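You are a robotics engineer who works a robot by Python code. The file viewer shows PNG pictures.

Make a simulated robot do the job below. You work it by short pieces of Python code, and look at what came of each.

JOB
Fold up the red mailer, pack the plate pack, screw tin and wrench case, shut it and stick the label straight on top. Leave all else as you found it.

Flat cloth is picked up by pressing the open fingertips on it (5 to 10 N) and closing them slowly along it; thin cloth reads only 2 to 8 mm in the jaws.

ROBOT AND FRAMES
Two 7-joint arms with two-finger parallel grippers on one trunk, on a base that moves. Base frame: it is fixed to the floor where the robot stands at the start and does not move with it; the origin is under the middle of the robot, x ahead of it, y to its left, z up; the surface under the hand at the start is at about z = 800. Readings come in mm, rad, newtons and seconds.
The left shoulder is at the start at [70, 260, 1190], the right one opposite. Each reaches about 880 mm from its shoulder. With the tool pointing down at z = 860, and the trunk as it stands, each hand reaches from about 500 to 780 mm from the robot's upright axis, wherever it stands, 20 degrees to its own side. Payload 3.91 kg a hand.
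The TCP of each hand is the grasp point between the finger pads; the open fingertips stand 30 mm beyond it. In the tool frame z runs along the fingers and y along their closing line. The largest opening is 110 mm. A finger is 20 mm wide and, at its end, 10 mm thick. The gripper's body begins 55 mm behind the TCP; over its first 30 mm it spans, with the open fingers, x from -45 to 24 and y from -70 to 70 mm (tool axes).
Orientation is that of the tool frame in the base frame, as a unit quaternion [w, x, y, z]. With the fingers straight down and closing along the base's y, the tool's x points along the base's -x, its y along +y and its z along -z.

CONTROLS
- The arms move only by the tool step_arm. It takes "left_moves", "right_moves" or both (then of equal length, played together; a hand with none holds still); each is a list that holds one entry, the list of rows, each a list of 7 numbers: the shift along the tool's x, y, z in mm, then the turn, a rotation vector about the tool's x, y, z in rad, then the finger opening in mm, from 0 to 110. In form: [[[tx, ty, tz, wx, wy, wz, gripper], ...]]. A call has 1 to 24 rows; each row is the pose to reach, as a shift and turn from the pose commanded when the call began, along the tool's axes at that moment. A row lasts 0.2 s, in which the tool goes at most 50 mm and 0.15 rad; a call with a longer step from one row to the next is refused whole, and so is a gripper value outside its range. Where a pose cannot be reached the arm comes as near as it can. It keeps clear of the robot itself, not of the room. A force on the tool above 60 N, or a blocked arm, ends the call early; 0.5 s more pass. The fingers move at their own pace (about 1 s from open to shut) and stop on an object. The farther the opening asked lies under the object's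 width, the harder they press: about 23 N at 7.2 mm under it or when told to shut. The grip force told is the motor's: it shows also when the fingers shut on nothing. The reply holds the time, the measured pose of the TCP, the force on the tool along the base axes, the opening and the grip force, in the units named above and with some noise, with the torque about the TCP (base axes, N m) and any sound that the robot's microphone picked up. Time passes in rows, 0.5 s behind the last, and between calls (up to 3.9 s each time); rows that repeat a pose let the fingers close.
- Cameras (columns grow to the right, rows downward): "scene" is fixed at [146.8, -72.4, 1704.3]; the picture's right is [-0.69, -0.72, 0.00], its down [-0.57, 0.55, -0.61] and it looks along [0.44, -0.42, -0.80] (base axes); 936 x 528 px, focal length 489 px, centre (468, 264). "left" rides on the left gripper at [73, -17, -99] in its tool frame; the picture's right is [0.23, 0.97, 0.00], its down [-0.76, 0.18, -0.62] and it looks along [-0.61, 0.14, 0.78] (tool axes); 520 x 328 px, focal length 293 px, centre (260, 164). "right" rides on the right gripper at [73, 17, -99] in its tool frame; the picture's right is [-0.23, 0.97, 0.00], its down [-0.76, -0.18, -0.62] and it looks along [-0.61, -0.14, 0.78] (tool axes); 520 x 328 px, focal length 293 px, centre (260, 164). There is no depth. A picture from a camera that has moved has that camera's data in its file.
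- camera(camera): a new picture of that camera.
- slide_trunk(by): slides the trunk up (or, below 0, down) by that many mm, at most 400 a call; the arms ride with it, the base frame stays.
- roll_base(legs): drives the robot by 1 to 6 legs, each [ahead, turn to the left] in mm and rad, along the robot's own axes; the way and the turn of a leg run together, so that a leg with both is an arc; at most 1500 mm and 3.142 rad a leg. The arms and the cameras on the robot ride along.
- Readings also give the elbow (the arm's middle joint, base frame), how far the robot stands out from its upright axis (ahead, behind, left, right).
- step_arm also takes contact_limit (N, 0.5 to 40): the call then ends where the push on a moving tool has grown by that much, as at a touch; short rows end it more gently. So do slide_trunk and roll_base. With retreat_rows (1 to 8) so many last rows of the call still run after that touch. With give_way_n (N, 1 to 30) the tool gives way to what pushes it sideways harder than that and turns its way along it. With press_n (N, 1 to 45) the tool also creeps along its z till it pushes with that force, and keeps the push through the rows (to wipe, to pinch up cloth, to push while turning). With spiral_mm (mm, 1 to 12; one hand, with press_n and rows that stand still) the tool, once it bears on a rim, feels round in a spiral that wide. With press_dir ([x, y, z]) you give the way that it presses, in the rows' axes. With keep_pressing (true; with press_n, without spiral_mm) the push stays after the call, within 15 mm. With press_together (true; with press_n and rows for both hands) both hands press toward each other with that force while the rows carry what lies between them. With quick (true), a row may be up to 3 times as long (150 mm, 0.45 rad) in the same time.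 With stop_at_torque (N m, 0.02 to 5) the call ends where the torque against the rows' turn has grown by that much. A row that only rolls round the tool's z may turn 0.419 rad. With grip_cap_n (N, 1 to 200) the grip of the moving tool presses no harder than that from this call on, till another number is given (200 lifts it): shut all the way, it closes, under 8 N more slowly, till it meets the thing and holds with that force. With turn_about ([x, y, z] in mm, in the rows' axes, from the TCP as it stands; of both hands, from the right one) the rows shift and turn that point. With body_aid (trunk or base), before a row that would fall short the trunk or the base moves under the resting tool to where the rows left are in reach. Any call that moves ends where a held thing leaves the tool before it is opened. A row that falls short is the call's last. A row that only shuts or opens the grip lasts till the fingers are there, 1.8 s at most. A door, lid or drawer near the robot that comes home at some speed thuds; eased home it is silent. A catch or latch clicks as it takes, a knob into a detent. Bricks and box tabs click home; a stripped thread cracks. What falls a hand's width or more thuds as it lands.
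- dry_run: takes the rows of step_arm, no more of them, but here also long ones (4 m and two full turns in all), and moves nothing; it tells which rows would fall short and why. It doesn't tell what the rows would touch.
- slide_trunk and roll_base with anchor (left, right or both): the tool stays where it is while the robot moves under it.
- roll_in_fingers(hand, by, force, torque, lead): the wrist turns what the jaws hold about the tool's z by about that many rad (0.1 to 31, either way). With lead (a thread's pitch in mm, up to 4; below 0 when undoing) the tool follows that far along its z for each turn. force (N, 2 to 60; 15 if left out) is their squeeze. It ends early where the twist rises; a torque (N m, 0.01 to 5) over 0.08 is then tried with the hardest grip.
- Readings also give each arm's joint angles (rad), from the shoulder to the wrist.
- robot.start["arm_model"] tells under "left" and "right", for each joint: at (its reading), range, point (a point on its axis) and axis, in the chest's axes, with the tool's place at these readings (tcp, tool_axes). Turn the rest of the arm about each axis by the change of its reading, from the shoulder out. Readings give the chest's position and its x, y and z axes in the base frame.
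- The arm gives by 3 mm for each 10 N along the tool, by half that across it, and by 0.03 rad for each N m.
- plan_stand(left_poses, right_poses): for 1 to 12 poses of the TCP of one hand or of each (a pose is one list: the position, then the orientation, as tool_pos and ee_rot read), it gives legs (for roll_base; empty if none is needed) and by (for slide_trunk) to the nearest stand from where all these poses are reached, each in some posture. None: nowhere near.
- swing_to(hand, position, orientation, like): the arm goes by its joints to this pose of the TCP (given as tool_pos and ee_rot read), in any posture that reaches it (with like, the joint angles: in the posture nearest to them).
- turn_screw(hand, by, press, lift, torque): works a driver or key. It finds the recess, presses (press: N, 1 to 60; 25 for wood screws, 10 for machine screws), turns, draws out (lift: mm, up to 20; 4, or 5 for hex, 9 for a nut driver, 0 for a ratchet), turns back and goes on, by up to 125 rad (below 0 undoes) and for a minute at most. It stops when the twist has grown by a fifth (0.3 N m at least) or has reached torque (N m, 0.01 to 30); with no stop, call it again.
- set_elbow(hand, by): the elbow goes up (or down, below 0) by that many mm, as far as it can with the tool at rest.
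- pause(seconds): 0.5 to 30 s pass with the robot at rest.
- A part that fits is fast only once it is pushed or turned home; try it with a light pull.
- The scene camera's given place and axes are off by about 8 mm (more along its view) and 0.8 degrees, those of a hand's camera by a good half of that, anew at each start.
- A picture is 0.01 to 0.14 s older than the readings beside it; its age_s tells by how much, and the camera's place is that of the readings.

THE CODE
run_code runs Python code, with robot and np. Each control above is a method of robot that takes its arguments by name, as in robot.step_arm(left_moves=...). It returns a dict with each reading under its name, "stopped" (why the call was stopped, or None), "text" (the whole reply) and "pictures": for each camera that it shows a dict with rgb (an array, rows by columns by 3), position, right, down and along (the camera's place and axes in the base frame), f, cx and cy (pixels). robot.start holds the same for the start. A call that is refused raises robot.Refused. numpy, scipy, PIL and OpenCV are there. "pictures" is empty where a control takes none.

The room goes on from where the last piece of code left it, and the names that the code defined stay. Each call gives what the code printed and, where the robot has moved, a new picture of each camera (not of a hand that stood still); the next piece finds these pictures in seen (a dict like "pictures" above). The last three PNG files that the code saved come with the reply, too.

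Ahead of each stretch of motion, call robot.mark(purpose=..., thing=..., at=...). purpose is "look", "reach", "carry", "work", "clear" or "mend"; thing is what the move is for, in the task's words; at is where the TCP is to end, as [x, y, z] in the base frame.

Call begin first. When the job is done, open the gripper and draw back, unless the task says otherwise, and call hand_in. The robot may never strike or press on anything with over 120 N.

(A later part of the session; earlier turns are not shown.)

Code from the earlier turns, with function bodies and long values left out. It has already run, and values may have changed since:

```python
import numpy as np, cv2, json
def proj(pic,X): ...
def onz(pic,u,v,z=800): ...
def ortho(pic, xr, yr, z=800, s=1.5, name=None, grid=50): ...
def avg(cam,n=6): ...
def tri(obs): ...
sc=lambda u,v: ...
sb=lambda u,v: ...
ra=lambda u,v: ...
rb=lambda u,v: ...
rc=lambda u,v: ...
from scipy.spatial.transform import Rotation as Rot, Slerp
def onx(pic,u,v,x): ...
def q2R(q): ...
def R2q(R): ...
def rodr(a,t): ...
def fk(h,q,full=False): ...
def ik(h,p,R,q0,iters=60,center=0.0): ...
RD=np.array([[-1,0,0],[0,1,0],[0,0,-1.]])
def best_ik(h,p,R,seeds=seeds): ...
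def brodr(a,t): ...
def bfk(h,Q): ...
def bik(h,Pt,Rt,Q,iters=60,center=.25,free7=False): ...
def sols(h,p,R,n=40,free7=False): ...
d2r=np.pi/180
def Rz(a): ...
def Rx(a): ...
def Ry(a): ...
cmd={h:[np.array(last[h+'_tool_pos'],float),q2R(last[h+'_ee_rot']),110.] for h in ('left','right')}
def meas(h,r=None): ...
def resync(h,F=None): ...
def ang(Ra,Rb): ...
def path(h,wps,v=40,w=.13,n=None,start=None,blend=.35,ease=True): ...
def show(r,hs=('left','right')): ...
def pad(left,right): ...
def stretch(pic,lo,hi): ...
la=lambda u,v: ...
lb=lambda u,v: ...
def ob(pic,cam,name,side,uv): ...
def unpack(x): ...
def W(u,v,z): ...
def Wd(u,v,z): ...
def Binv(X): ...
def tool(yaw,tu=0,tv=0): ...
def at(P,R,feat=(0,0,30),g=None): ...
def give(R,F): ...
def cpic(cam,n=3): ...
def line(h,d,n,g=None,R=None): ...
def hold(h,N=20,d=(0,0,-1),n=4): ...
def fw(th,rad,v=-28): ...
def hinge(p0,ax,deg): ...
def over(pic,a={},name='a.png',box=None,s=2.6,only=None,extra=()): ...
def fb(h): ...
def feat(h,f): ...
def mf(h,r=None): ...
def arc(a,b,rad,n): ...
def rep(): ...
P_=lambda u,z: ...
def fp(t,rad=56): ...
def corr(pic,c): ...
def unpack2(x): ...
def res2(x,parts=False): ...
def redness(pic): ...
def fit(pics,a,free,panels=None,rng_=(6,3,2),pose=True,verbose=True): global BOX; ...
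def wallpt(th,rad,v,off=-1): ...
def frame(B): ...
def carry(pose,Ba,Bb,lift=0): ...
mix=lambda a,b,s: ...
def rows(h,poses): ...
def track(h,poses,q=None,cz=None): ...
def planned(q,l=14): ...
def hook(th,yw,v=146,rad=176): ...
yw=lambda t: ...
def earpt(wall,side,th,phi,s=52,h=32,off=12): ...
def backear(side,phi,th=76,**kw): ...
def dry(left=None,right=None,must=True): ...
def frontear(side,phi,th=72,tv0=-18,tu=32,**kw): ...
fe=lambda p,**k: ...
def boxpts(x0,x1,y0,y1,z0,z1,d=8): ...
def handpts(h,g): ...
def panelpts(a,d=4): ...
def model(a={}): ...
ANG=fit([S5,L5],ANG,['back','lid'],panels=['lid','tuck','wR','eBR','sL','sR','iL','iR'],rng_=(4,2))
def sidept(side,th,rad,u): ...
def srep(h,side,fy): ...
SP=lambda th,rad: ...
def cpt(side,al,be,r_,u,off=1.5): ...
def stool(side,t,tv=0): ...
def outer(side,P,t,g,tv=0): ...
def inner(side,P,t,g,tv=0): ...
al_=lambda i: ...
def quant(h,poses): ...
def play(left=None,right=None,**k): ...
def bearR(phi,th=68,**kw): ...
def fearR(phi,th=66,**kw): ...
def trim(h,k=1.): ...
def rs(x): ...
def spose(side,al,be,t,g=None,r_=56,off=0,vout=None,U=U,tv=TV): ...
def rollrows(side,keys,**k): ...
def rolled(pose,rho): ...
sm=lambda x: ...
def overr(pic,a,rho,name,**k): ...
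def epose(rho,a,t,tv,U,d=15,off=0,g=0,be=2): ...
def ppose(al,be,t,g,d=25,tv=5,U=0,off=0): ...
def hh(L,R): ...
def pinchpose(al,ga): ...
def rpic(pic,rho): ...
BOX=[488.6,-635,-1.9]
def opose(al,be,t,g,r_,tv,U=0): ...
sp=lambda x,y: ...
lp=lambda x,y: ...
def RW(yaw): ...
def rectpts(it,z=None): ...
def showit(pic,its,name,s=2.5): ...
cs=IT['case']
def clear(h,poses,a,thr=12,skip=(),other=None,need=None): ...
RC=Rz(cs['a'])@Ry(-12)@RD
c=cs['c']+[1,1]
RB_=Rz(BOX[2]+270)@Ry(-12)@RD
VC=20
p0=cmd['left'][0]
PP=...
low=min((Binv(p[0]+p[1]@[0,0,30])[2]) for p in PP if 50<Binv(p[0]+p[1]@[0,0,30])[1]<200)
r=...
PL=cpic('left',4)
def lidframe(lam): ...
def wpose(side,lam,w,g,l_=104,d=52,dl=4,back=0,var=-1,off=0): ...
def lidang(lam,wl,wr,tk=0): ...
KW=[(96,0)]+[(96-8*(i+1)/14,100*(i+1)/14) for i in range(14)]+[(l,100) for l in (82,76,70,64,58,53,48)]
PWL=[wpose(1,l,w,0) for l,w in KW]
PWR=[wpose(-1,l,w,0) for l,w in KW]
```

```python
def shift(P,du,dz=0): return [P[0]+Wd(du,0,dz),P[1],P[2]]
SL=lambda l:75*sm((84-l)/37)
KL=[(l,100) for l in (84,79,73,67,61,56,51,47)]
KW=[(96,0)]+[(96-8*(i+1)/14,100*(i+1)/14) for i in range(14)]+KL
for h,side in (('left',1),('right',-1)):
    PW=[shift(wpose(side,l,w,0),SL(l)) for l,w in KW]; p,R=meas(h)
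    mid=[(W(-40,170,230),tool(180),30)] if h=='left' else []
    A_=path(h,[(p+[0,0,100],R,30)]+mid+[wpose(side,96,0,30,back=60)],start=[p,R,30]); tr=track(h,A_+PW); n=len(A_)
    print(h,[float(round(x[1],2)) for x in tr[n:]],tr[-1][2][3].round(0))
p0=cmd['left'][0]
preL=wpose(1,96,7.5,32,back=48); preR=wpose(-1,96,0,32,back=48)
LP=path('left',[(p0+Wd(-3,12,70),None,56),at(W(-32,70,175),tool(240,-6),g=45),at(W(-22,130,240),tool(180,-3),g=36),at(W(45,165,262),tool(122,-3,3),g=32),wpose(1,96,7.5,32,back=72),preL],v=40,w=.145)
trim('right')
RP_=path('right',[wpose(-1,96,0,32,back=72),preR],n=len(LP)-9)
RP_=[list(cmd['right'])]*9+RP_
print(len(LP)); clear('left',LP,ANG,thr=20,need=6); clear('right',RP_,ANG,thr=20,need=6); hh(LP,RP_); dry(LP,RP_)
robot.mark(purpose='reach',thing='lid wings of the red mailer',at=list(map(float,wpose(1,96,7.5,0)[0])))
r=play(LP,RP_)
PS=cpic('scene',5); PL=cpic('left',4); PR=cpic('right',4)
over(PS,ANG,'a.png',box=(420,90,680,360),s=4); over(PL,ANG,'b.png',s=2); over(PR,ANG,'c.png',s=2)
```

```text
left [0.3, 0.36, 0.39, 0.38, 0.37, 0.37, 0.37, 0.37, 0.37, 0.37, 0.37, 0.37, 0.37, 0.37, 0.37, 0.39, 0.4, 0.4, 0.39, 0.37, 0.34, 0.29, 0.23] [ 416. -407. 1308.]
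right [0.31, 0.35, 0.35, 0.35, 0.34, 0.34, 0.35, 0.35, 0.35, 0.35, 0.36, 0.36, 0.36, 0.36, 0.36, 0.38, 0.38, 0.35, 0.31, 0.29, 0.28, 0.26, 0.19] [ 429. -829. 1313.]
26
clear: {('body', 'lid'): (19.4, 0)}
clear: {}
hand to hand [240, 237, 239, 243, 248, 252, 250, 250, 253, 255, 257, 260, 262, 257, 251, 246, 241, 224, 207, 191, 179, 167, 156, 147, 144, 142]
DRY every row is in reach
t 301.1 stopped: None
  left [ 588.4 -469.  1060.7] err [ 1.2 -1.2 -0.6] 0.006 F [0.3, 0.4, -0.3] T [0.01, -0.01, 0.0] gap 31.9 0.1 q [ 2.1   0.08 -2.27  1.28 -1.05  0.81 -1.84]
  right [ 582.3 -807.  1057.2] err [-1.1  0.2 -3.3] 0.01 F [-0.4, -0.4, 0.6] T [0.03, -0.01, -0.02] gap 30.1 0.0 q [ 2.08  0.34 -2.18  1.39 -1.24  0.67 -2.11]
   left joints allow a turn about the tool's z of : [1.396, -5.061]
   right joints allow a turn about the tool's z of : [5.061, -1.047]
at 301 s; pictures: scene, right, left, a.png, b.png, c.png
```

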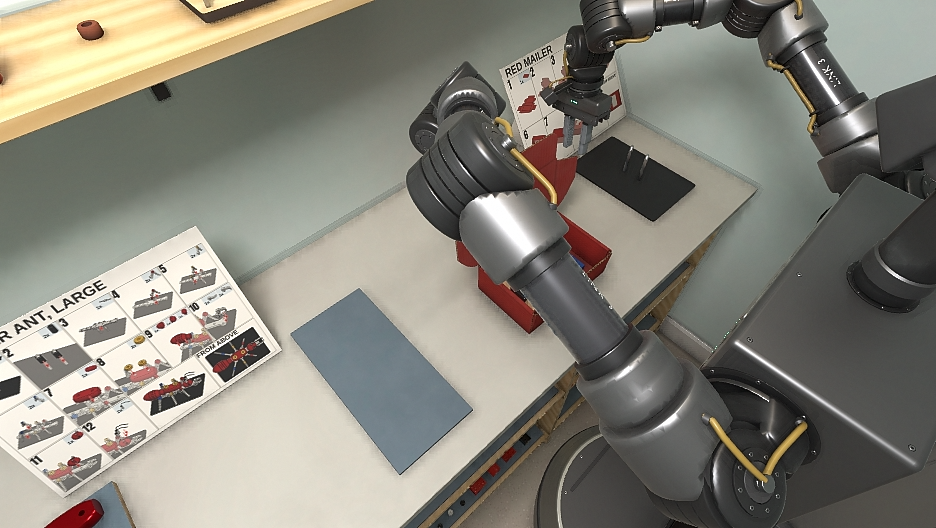

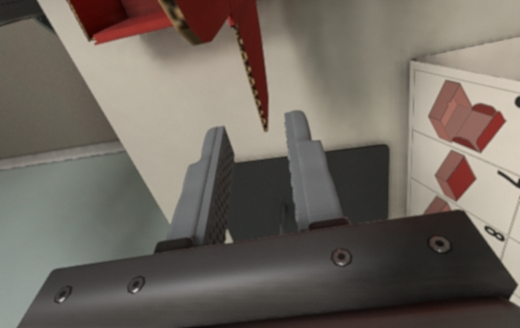

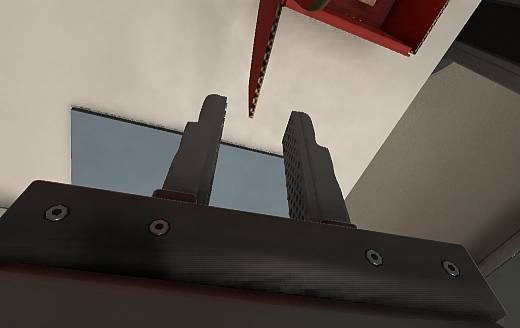

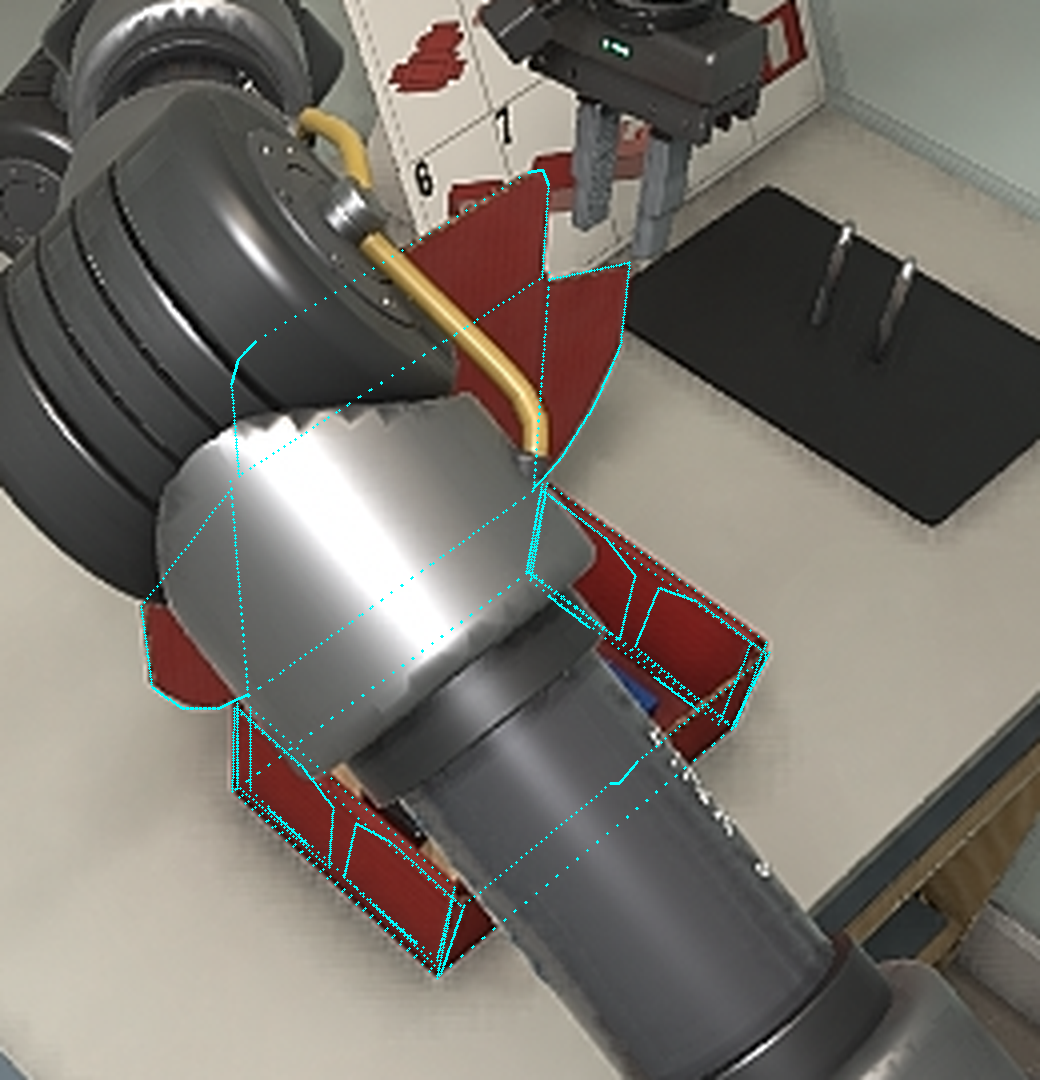

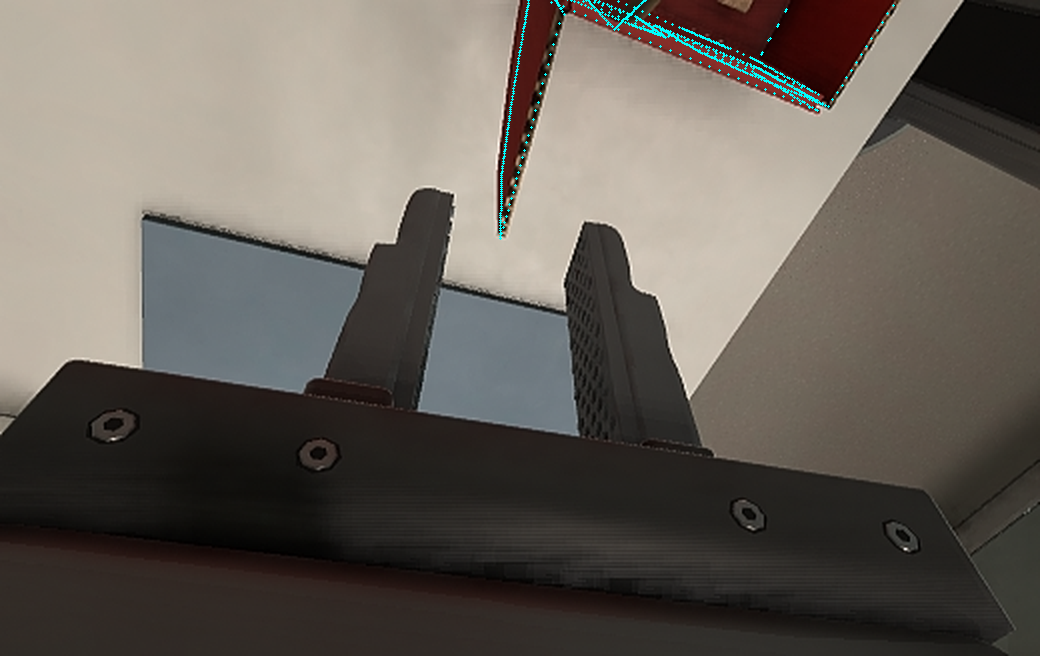

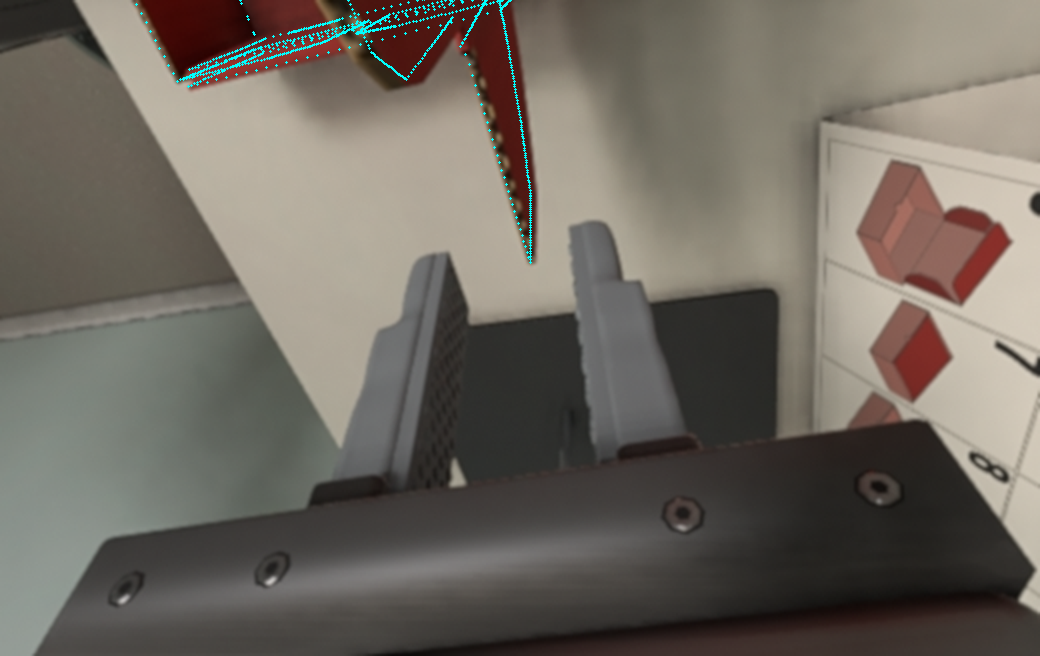

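```python
trim('right',.8); trim('left',.6)
LP=[wpose(1,96,7.5,g,back=b) for b,g in ((38,30),(22,26),(8,20),(0,12),(0,0))]
RP_=[wpose(-1,96,0,g,back=b) for b,g in ((38,30),(22,26),(8,20),(0,12),(0,0))]
r=play(LP,RP_); print(mf('left'),mf('right'))
assert 1<r['left_finger_gap']<4 and 1<r['right_finger_gap']<4
fr=[.03,.09,.16,.24,.32,.40,.48,.56,.64,.72,.80,.88,.95,1.]
LP=[shift(wpose(1,96-9*f,7.5+92.5*f,0),0,-1*min(1,3*f)) for f in fr]; RP_=[shift(wpose(-1,96-9*f,100*f,0),0,-1*min(1,3*f)) for f in fr]
dry(LP,RP_)
robot.mark(purpose='work',thing='lid wings of the red mailer (fold in)',at=list(map(float,LP[-1][0])))
r=play(LP,RP_); print(mf('left'),mf('right'))
PS=cpic('scene',5); PL=cpic('left',4); PR=cpic('right',4); A3=lidang(87,100,100)
over(PS,A3,'a.png',box=(420,90,680,360),s=4); over(PL,A3,'b.png',s=2); over(PR,A3,'c.png',s=2)
```

```text
t 302.8 stopped: None
  left [ 582.1 -471.2 1016.1] err [-0.4 -0.2  2.5] 0.007 F [-0.2, 1.8, -0.4] T [-0.09, -0.1, 0.0] gap 2.5 22.7 q [ 2.02  0.1  -2.25  1.34 -1.02  0.7  -1.79]
  right [ 577.8 -804.3 1011.6] err [-0.7 -0.6 -1.3] 0.012 F [-0.8, -1.2, -0.4] T [0.01, 0.06, -0.02] gap 2.3 22.8 q [ 2.    0.36 -2.17  1.44 -1.18  0.58 -2.06]
   left joints allow a turn about the tool's z of : [1.396, -4.887]
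   right joints allow a turn about the tool's z of : [5.061, -1.047]
[-0.3  1.8 -0.4] [-0.8 -1.2 -0.4]
DRY every row is in reach
t 306.0 stopped: None
  left [ 513.3 -531.7 1012.1] err [-0.   0.   2.4] 0.009 F [-0.6, -0.4, 3.3] T [0.06, -0.06, -0.08] gap 2.5 22.6 q [ 1.98  0.09 -1.93  1.72 -1.21  0.24  0.17]
  right [ 506.9 -739.2 1009.1] err [ 0.4 -1.4 -0.6] 0.012 F [1.2, 0.5, 0.3] T [0.17, -0.04, 0.1] gap 2.3 23.4 q [ 2.01  0.35 -1.98  1.92 -1.21  0.19  0.18]
   left joints allow a turn about the tool's z of : [3.316, -2.793]
   right joints allow a turn about the tool's z of : [2.793, -3.316]
[-0.6 -0.4  3.3] [1.2 0.5 0.3]
at 306 s; pictures: scene, right, left, a.png, b.png, c.png
```

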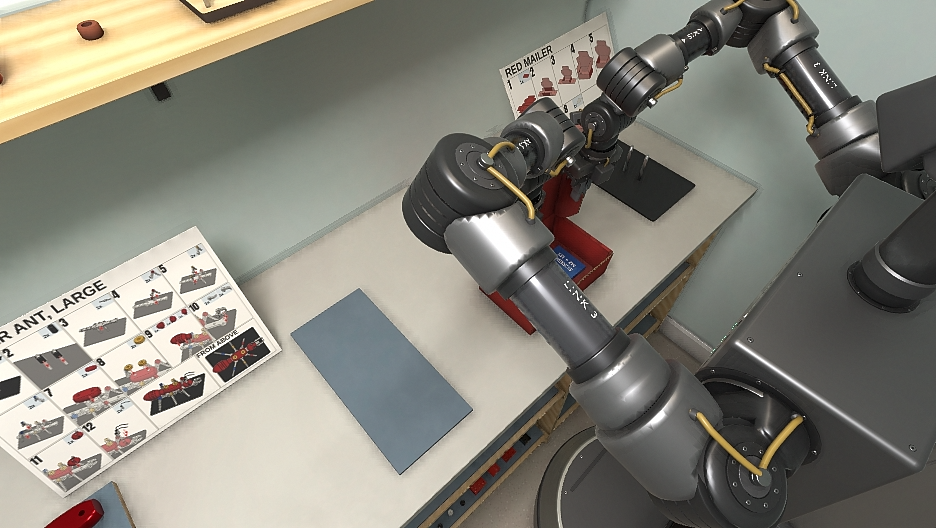

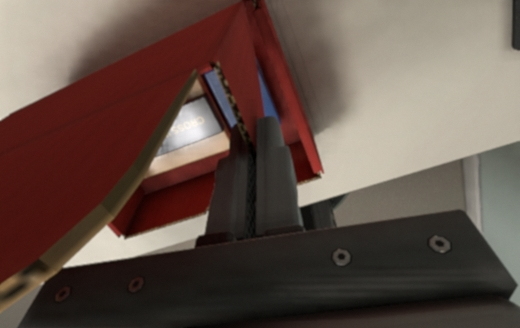

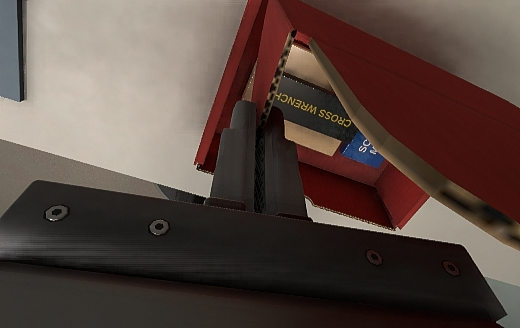

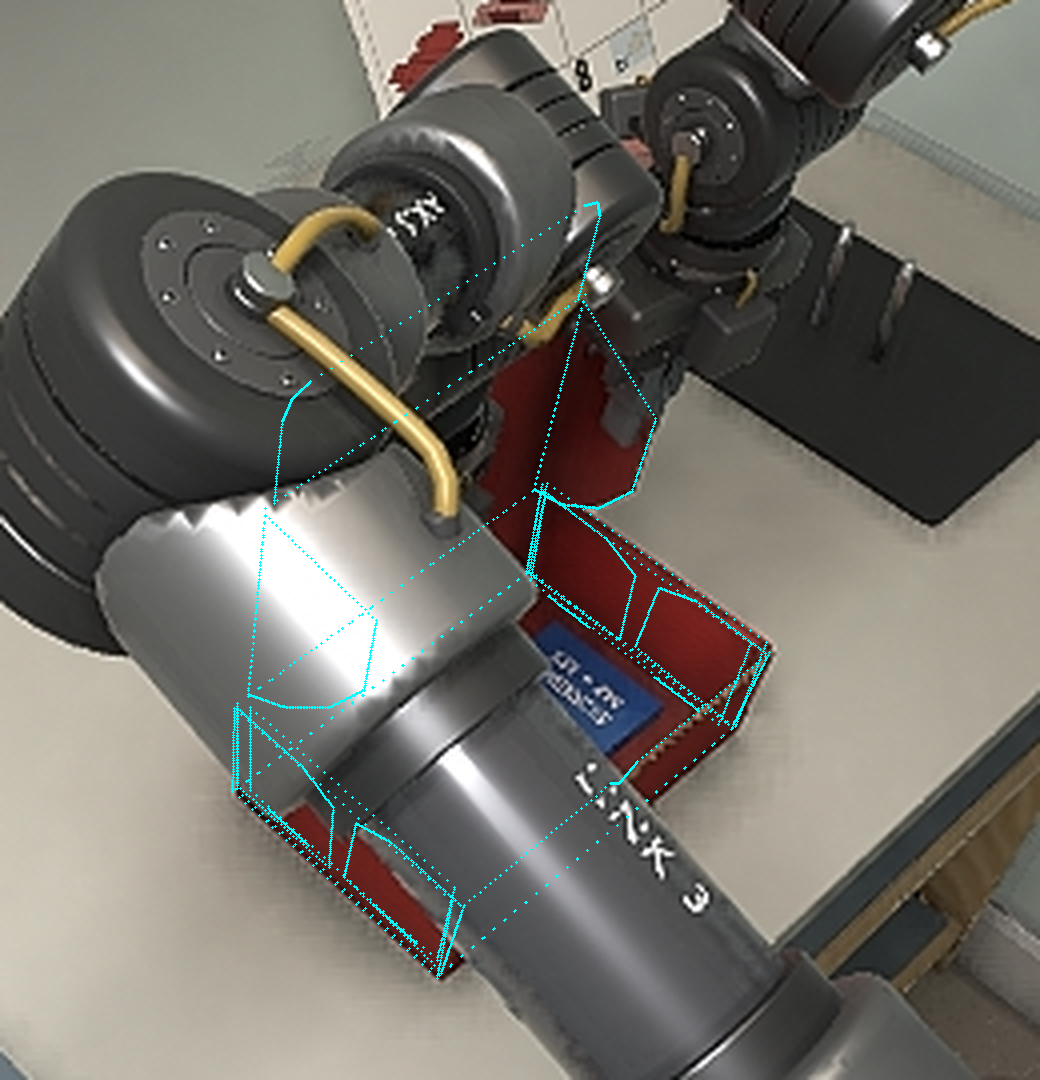

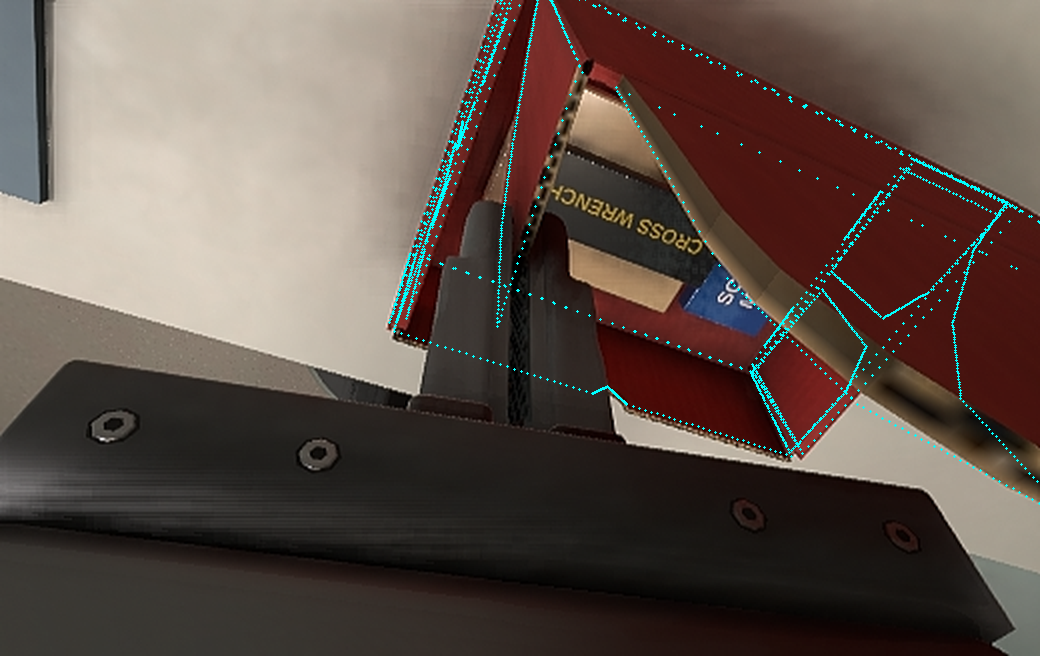

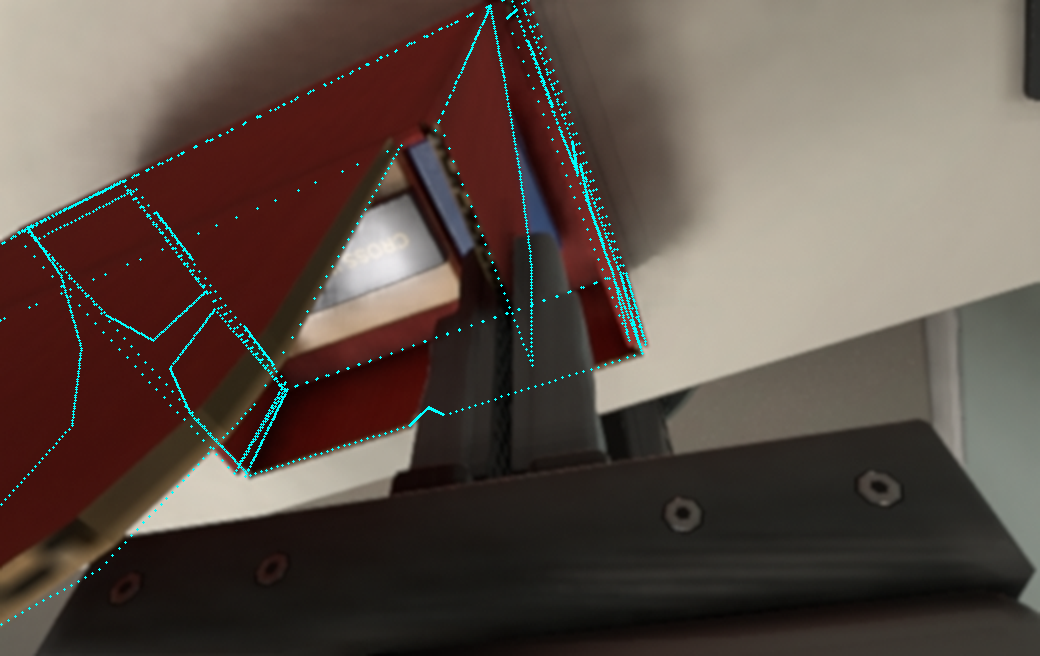

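```python
SL=lambda l:88*sm((86-l)/48)/sm(42/48)
ls=[84,79.5,74.5,69.5,64.5,59.5,55,50.5,46.5,44]
LP=[shift(wpose(1,l,100,0),SL(l),-.5) for l in ls]; RP_=[shift(wpose(-1,l,100,0),SL(l),0) for l in ls]
print([round(SL(l)) for l in ls]); dry(LP,RP_)
robot.mark(purpose='work',thing='lid of the red mailer (lower, wings inside)',at=list(map(float,LP[-1][0])))
r=play(LP,RP_,contact_limit=14); print(mf('left'),mf('right'))
PS=cpic('scene',5); PL=cpic('left',4); PR=cpic('right',4); A3=lidang(44,100,100)
BOX0=list(BOX); BOX=list(np.r_[W(86,0,0)[:2],BOX[2]])
over(PS,A3,'a.png',box=(400,90,660,360),s=4); over(PL,A3,'b.png',s=2); over(PR,A3,'c.png',s=2)
```

```text
[0, 5, 13, 25, 39, 53, 66, 76, 84, 88]
DRY every row is in reach
t 310.1 stopped: None
  left [ 527.2 -533.8  936.9] err [-1.  -1.6  3. ] 0.009 F [-1.9, 1.7, 5.3] T [0.04, -0.08, 0.02] gap 2.4 23.4 q [ 1.88 -0.16 -2.27  2.03 -1.28 -0.76  0.84]
  right [ 520.5 -740.4  934.7] err [-0.8 -2.1  0.3] 0.012 F [-1.1, 0.6, -1.6] T [-0.02, 0.01, -0.02] gap 2.2 23.0 q [ 1.89  0.01 -2.39  2.22 -1.32 -0.89  0.97]
   left joints allow a turn about the tool's z of : [2.967, -2.094]
   right joints allow a turn about the tool's z of : [1.92, -4.014]
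[-2.   1.6  5.3] [-1.1  0.6 -1.6]
at 310 s; pictures: scene, right, left, a.png, b.png, c.png
```

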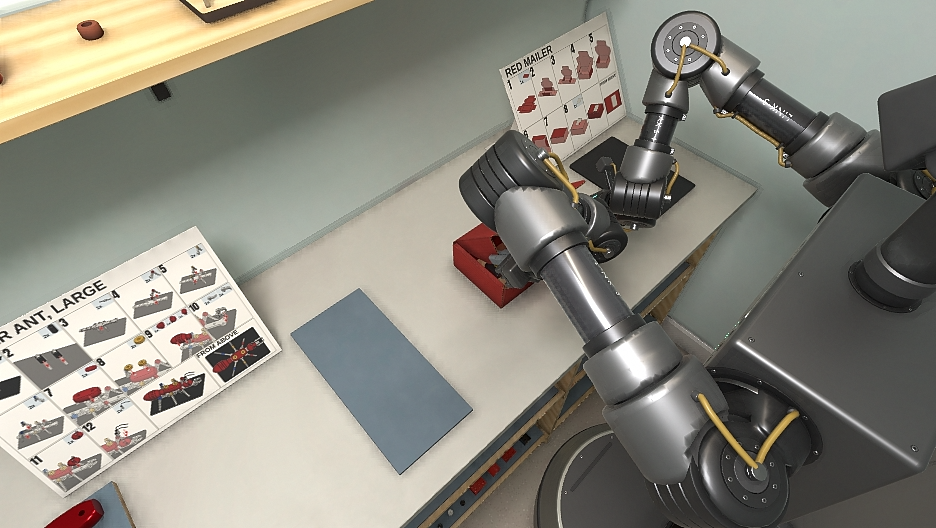

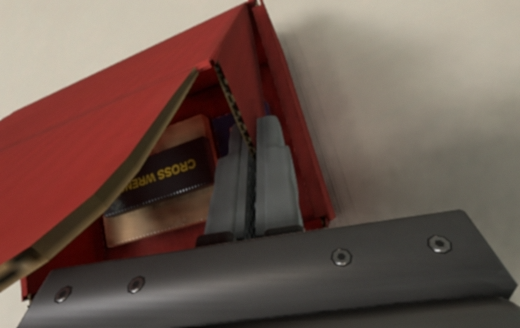

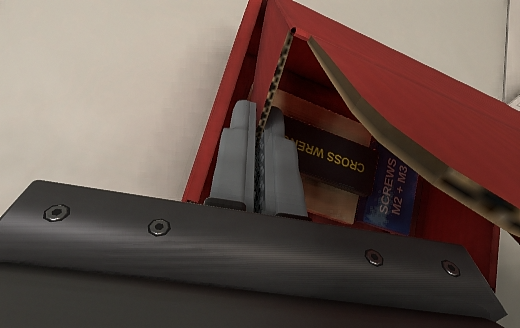

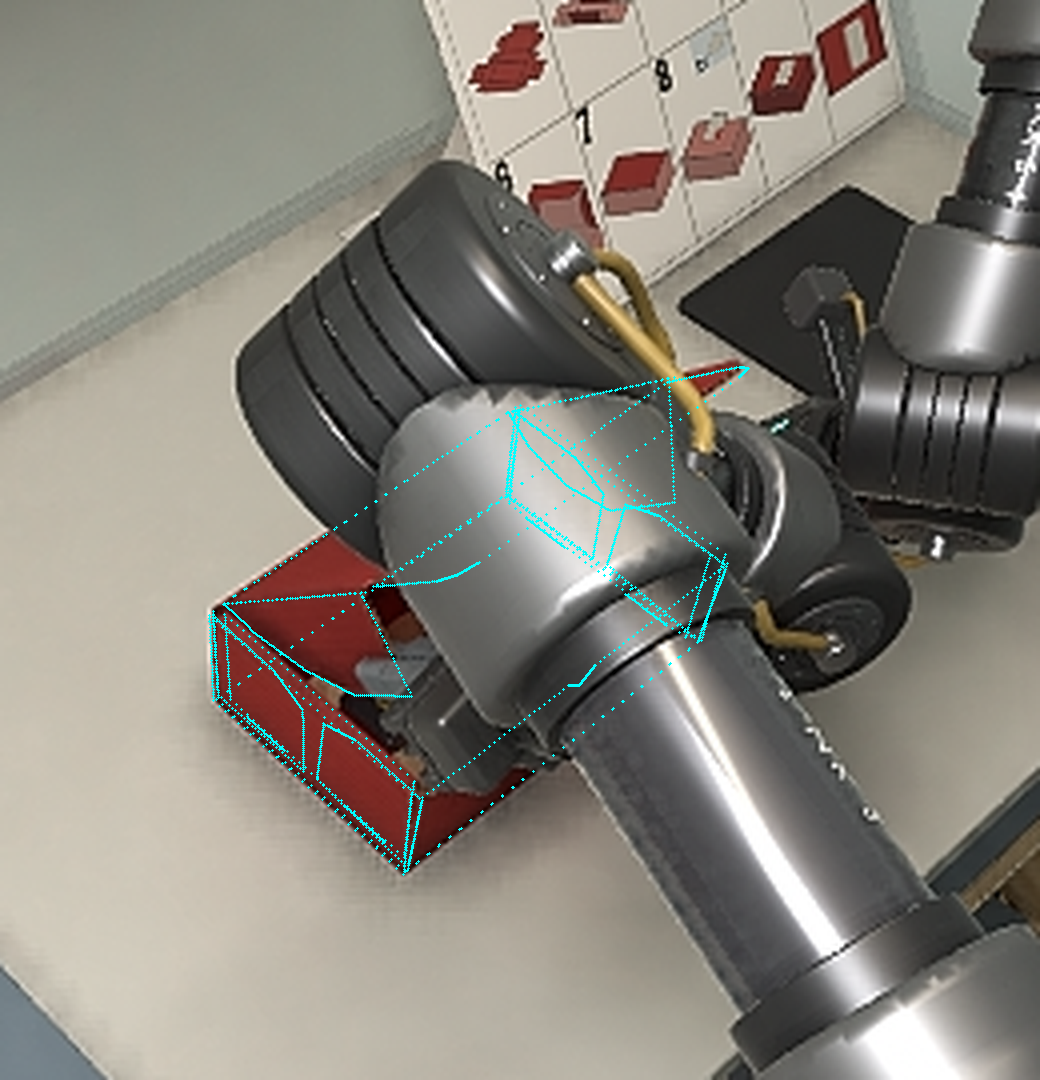

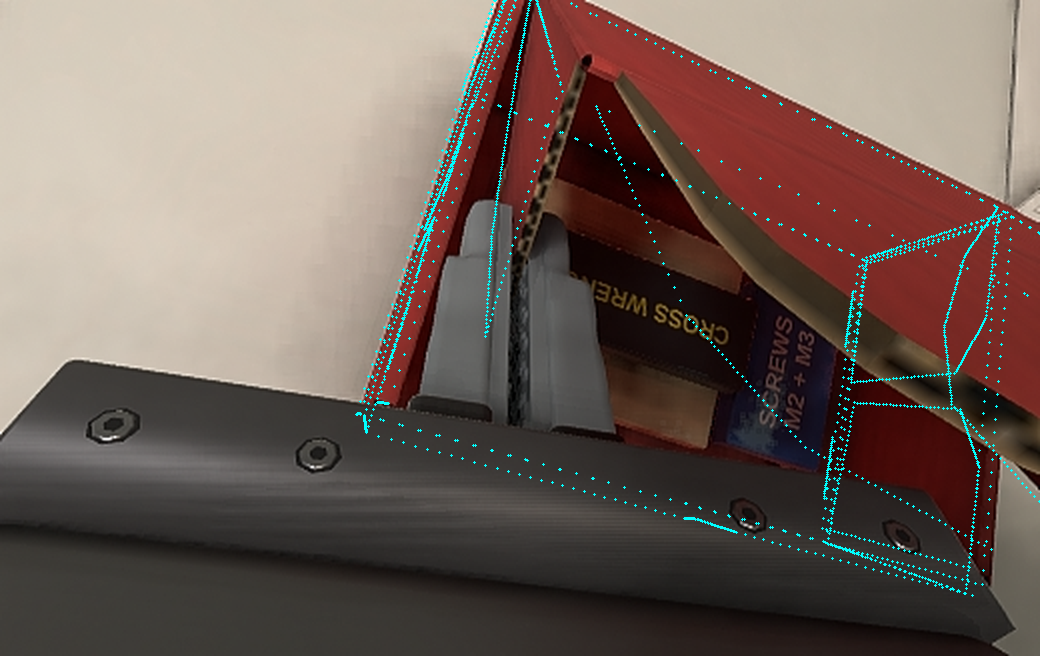

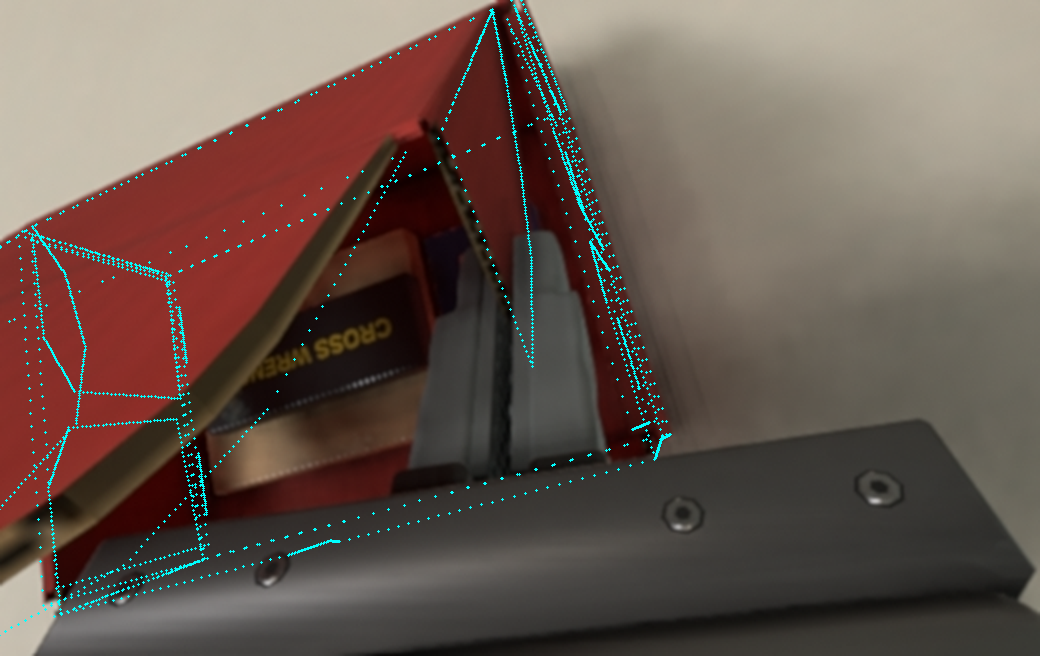

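```python
A3=fit([PS,PL,PR],lidang(46,100,100),['lid'],panels=['back','lid','sL','sR','front'],rng_=(3,2,1.5),pose=True)
print('lam',180-ANG['back']-A3['lid'])
def tpose(lam,tau,g,vt=76,rho=42,var=-1,side=1,dz=0):
    o,el,en=lidframe(lam); et=el*np.cos(tau*d2r)+en*np.sin(tau*d2r)
    z=np.array([0,-side,0.]); x=var*et
    return list(at(W(*(o+153*el+rho*et+[0,side*vt,dz])),Rz(BOX[2])@np.c_[x,np.cross(z,x),z],g=g))
pL,RL=meas('left')
for var in (-1,1):
    pre=tpose(46,0,34,vt=135,var=var)
    s1=[pL-RL@[0,0,50],RL,16]
    Rm=Slerp([0,1],Rot.from_matrix([RL,pre[1]]))(.45).as_matrix()
    A_=path('left',[s1,at(W(-75,190,190),Rm,g=26),pre],start=[pL,RL,16],w=.14)
    B_=[tpose(46-6*f,85*f,0,var=var) for f in np.linspace(0,1,12)]
    o,el,en=lidframe(40); C_=path('left',[tpose(40,85,12,vt=125,var=var),at(W(*(o+45*el-25*en+[0,125,0])),B_[-1][1],g=0),at(W(*(o+40*el-12*en+[0,45,0])),B_[-1][1],g=0)],start=B_[-1])
    tr=track('left',A_+B_+C_); print(var,len(A_),[float(round(x[1],2)) for x in tr],tr[len(A_)][0].round(2),tr[-1][0].round(2),tr[-1][2][3].round(0))
    clear('left',A_,lidang(46,90,90),thr=14,skip=[('f','wL')])
```

```text
fit [ 577.6 -638.2   -1.9] {'front': 85.8, 'back': 89.0, 'lid': np.float64(43.3), 'wL': 100, 'eBL': 90.0, 'eFL': 90.0, 'sL': 90.0, 'iL': 180.0, 'eBR': 90.0, 'eFR': 90.0, 'tuck': 0, 'sR': 90.0, 'iR': 180.0, 'wR': 100} n [83, 91, 90] med 0.45
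lam 47.68811947642466
-1 18 [0.17, 0.19, 0.28, 0.24, 0.23, 0.24, 0.26, 0.3, 0.36, 0.42, 0.48, 0.55, 0.61, 0.67, 0.73, 0.79, 0.83, 0.85, 0.83, 0.82, 0.81, 0.81, 0.81, 0.82, 0.79, 0.77, 0.75, 0.73, 0.71, 0.69, 0.7, 0.71, 0.74, 0.77, 0.82, 0.84, 0.75, 0.71, 0.69] [ 1.23  0.7  -1.61  1.68  0.02  0.63  0.44] [ 1.14  0.29 -1.71  0.83  0.23  1.06 -1.06] [ 394. -246. 1042.]
clear: {}
1 19 [0.17, 0.15, 0.12, 0.06, -1.0, -1.0, -1.0, -1.0, -1.0, -1.0, -1.0, -1.0, -1.0, -1.0, -1.0, -1.0, -1.0, -1.0, -1.0, -1.0, -1.0, -1.0, -1.0, -1.0, -1.0, -1.0, -1.0, -1.0, -1.0, -1.0, -1.0, -1.0, -1.0, -1.0, -1.0, -1.0, -1.0, -1.0, -1.0, -1.0] [ 2.   -0.31 -2.57  2.39 -1.47 -2.01  0.15] [ 1.74 -0.29 -2.57  2.06 -1.47 -2.01 -1.47] [ 418. -447. 1236.]
clear: {}
at 310 s; pictures: none, as the robot has not moved
```

```python
LAM=180-ANG['back']-A3['lid']; BOXn=list(BOX); BOX=BOX0
rl=[shift(wpose(1,44,w,g),88,0.5) for w,g in ((97,0),(93,0),(92,14))]; rr=[shift(wpose(-1,44,w,0),88,0) for w in (97,93,92)]
BOX=BOXn
pre=tpose(LAM,0,36,vt=135); p_,R_,_=rl[-1]
s1=[p_-R_@[0,0,50],R_,18]; Rm=Slerp([0,1],Rot.from_matrix([R_,pre[1]]))(.45).as_matrix()
A_=path('left',[s1,at(W(-78,190,192),Rm,g=28),pre],start=rl[-1],w=.142)
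LP,RP_=pad(rl+A_,rr)
clear('left',A_,lidang(LAM,90,90),thr=14,skip=[('f','wL')],need=6); hh(LP,RP_); dry(LP,RP_)
robot.mark(purpose='reach',thing='tuck flap of the red mailer',at=list(map(float,tpose(LAM,0,0)[0])))
r=play(LP,RP_); print(mf('left'),mf('right'))
PS=cpic('scene',5); PL=cpic('left',4); PR=cpic('right',4)
A3=fit([PS,PL,PR],lidang(LAM,90,92),['lid'],panels=['back','lid','tuck','sL','sR','front'],rng_=(3,2,1.5),pose=True); LAM=180-ANG['back']-A3['lid']; print(LAM)
over(PS,A3,'a.png',box=(400,90,660,360),s=4); over(PL,A3,'b.png',s=2); over(PR,A3,'c.png',s=2)
```

```text
clear: {}
hand to hand [73, 84, 87, 87, 91, 103, 120, 141, 162, 184, 197, 204, 207, 205, 201, 198, 196, 194, 192, 186, 182, 180]
DRY every row is in reach
t 314.8 stopped: None
  left [ 531.5 -469.6 1025.3] err [-1.3  2.   1.4] 0.009 F [-0.9, -0.1, 0.6] T [0.0, -0.01, 0.0] gap 36.2 0.1 q [ 1.25  0.81 -1.62  1.66  0.02  0.76  0.49]
  right [ 520.5 -746.8  934. ] err [-0.  -1.   0.2] 0.009 F [-1.7, -0.2, 1.7] T [-0.04, 0.12, 0.02] gap 2.2 22.6 q [ 1.9   0.03 -2.41  2.24 -1.29 -0.91  0.81]
   left joints allow a turn about the tool's z of : [3.84, -2.793]
   right joints allow a turn about the tool's z of : [2.094, -3.84]
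[-0.9 -0.1  0.6] [-1.7 -0.3  1.7]
fit [ 579.  -638.4   -2.3] {'front': 85.8, 'back': 89.0, 'lid': np.float64(46.5), 'wL': 90, 'eBL': 90.0, 'eFL': 90.0, 'sL': 90.0, 'iL': 180.0, 'eBR': 90.0, 'eFR': 90.0, 'tuck': 0, 'sR': 90.0, 'iR': 180.0, 'wR': 92} n [140, 23, 90] med 0.81
44.569545051799146
at 315 s; pictures: scene, right, left, a.png, b.png, c.png
```

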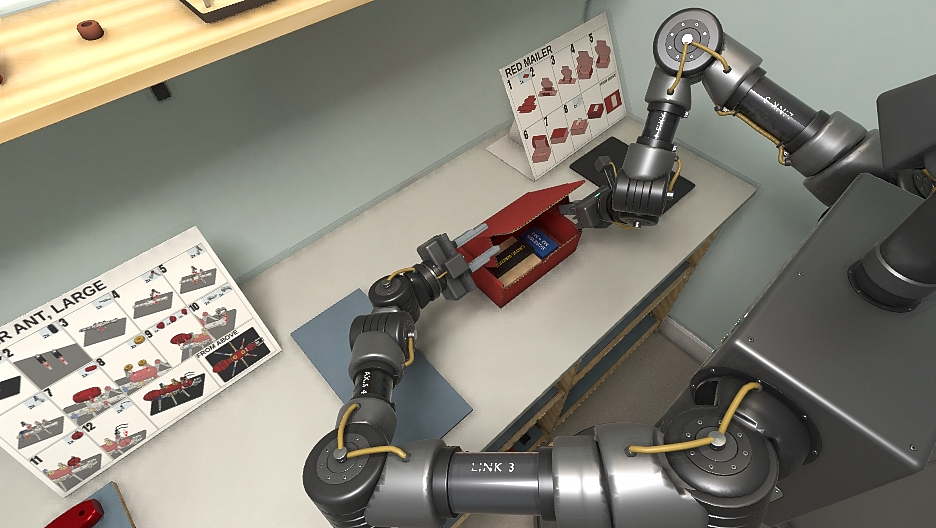

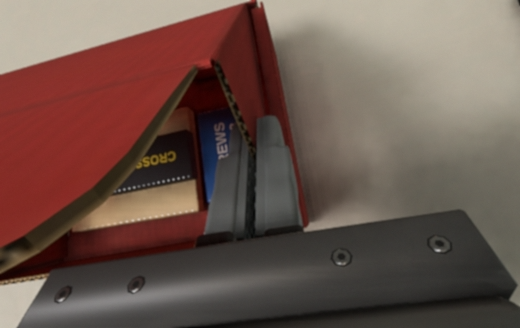

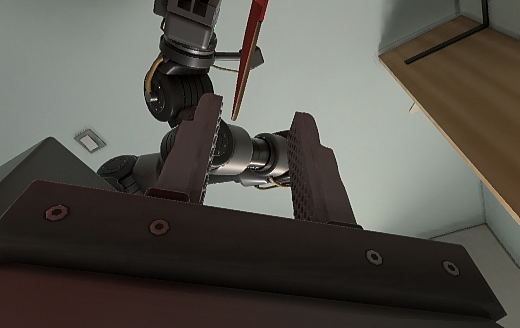

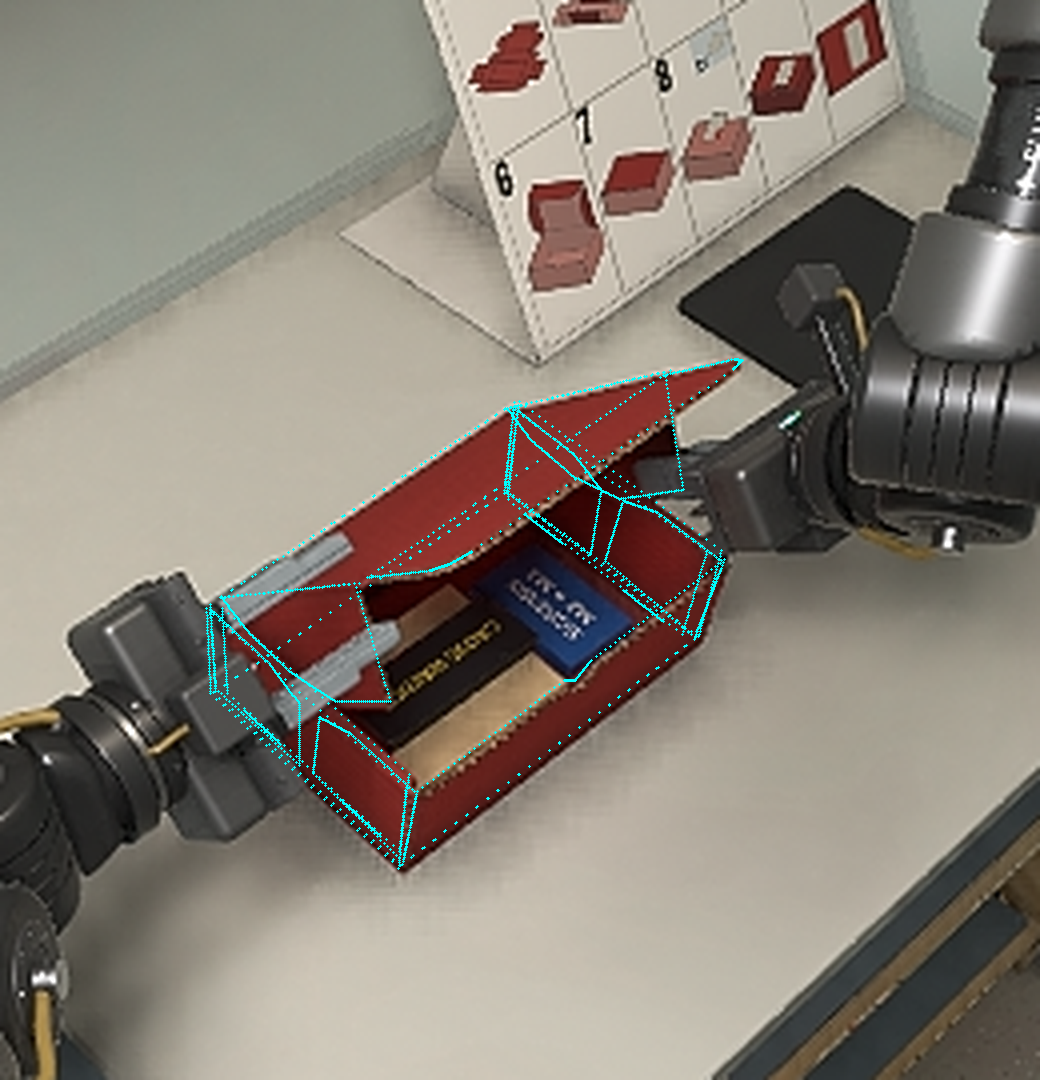

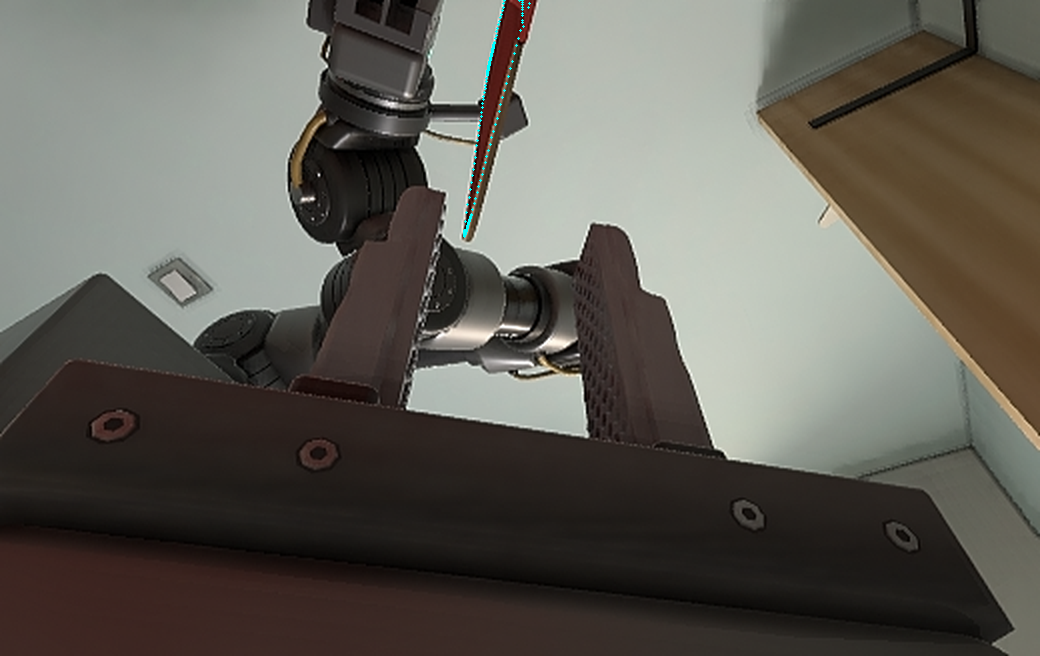

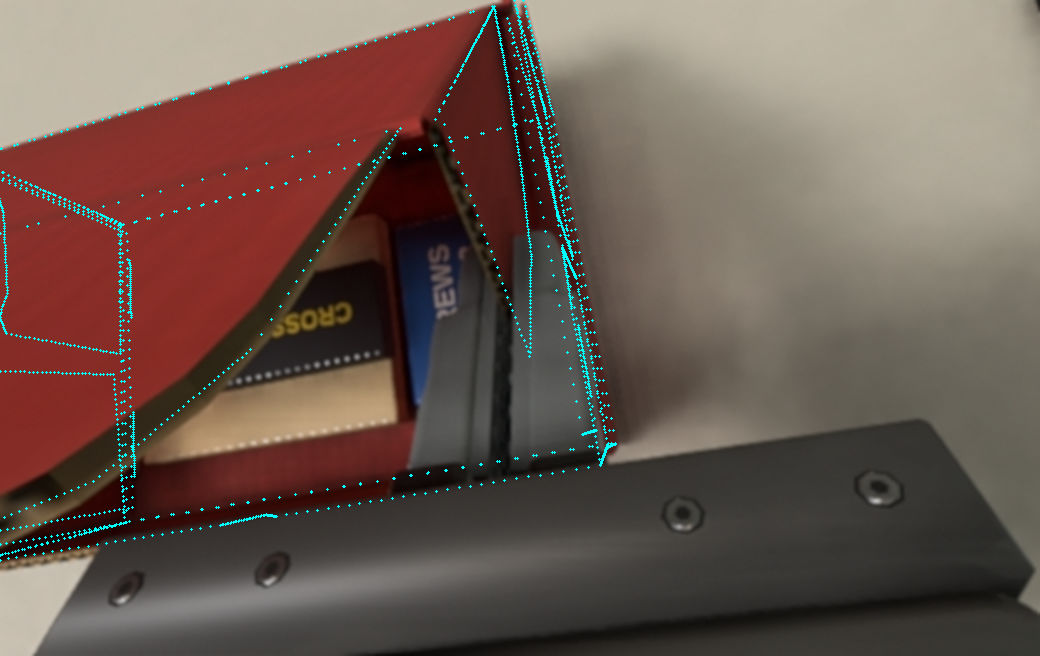

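```python
A3=fit([PS],lidang(LAM,90,92),['lid','front'],panels=['back','lid','tuck','sL','sR','front'],rng_=(3,2,1.5),pose=True); LAM=180-ANG['back']-A3['lid']; print(LAM)
def tipc(pic):
    m=model(lidang(LAM,90,90))['tuck']; return proj(pic,np.array([W(*q) for q in m[4:7]])).round(1)
print(tipc(PL)*2)
trim('left',.7)
LP=[tpose(LAM,0,g,vt=v) for v,g in ((124,34),(106,30),(88,24),(78,16),(76,8),(76,0))]
RPU=stool(-1,12,-25); cr=list(cmd['right'])
r0=[cr[0],cr[1],14]
RP_=[cr]*6+[r0]+path('right',[(cr[0]-cr[1]@[0,0,48],None,16),at(W(-128,-118,178),stool(-1,8,-36),g=8),at(W(-132,-62,215),RPU,g=0)],start=r0,v=30)
LP,RP_=pad(LP,RP_); print(len(LP))
clear('right',RP_[7:],lidang(LAM,90,90),thr=16,skip=[('f','wR')],need=5); hh(LP,RP_); print([float(round(x[1],2)) for x in track('right',RP_)]); dry(LP,RP_)
r=play(LP,RP_); print(mf('left'),mf('right'))
PS=cpic('scene',5); PR=cpic('right',4)
A3=fit([PS,PR],lidang(LAM,90,90),['lid','front'],panels=['back','lid','tuck','sL','sR','front'],rng_=(3,2,1.5),pose=True); LAM=180-ANG['back']-A3['lid']; print(LAM)
over(PS,A3,'a.png',box=(400,90,660,360),s=4); over(PR,A3,'c.png',s=2)
```

```text
fit [ 574.9 -637.    -1.5] {'front': np.float64(76.9), 'back': 89.0, 'lid': np.float64(46.2), 'wL': 90, 'eBL': 90.0, 'eFL': 90.0, 'sL': 90.0, 'iL': 180.0, 'eBR': 90.0, 'eFR': 90.0, 'tuck': 0, 'sR': 90.0, 'iR': 180.0, 'wR': 92} n [142] med 0.3
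44.78921130277967
[[453.6 237.6]
 [452.8 244.6]
 [458.6 223.6]]
16
clear: {}
hand to hand [169, 151, 133, 124, 122, 123, 123, 123, 124, 133, 145, 154, 158, 158, 145, 139]
[0.15, 0.15, 0.15, 0.15, 0.15, 0.15, 0.15, 0.14, 0.11, 0.08, 0.0, -1.0, -1.0, 0.0, 0.05, 0.07]
DRY right hand would fall short: row 12, 13 (row 12: joint 3, 4 at its end (1 is at the shoulder); short by 12.0 mm and 0.035 rad; another posture of the arm reaches the last pose; with body_aid the robot looks for a place from which the rows are in reach)
Traceback (most recent call last):
  File "code146", line 12, in <module>
    clear('right',RP_[7:],lidang(LAM,90,90),thr=16,skip=[('f','wR')],need=5); hh(LP,RP_); print([float(round(x[1],2)) for x in track('right',RP_)]); dry(LP,RP_)
                                                                                                                                                     ~~~^^^^^^^^
  File "code60", line 9, in dry
    if must and not ok: raise RuntimeError('dry run failed')
                        ^^^^^^^^^^^^^^^^^^^^^^^^^^^^^^^^^^^^
RuntimeError: dry run failed
at 315 s; pictures: scene
```

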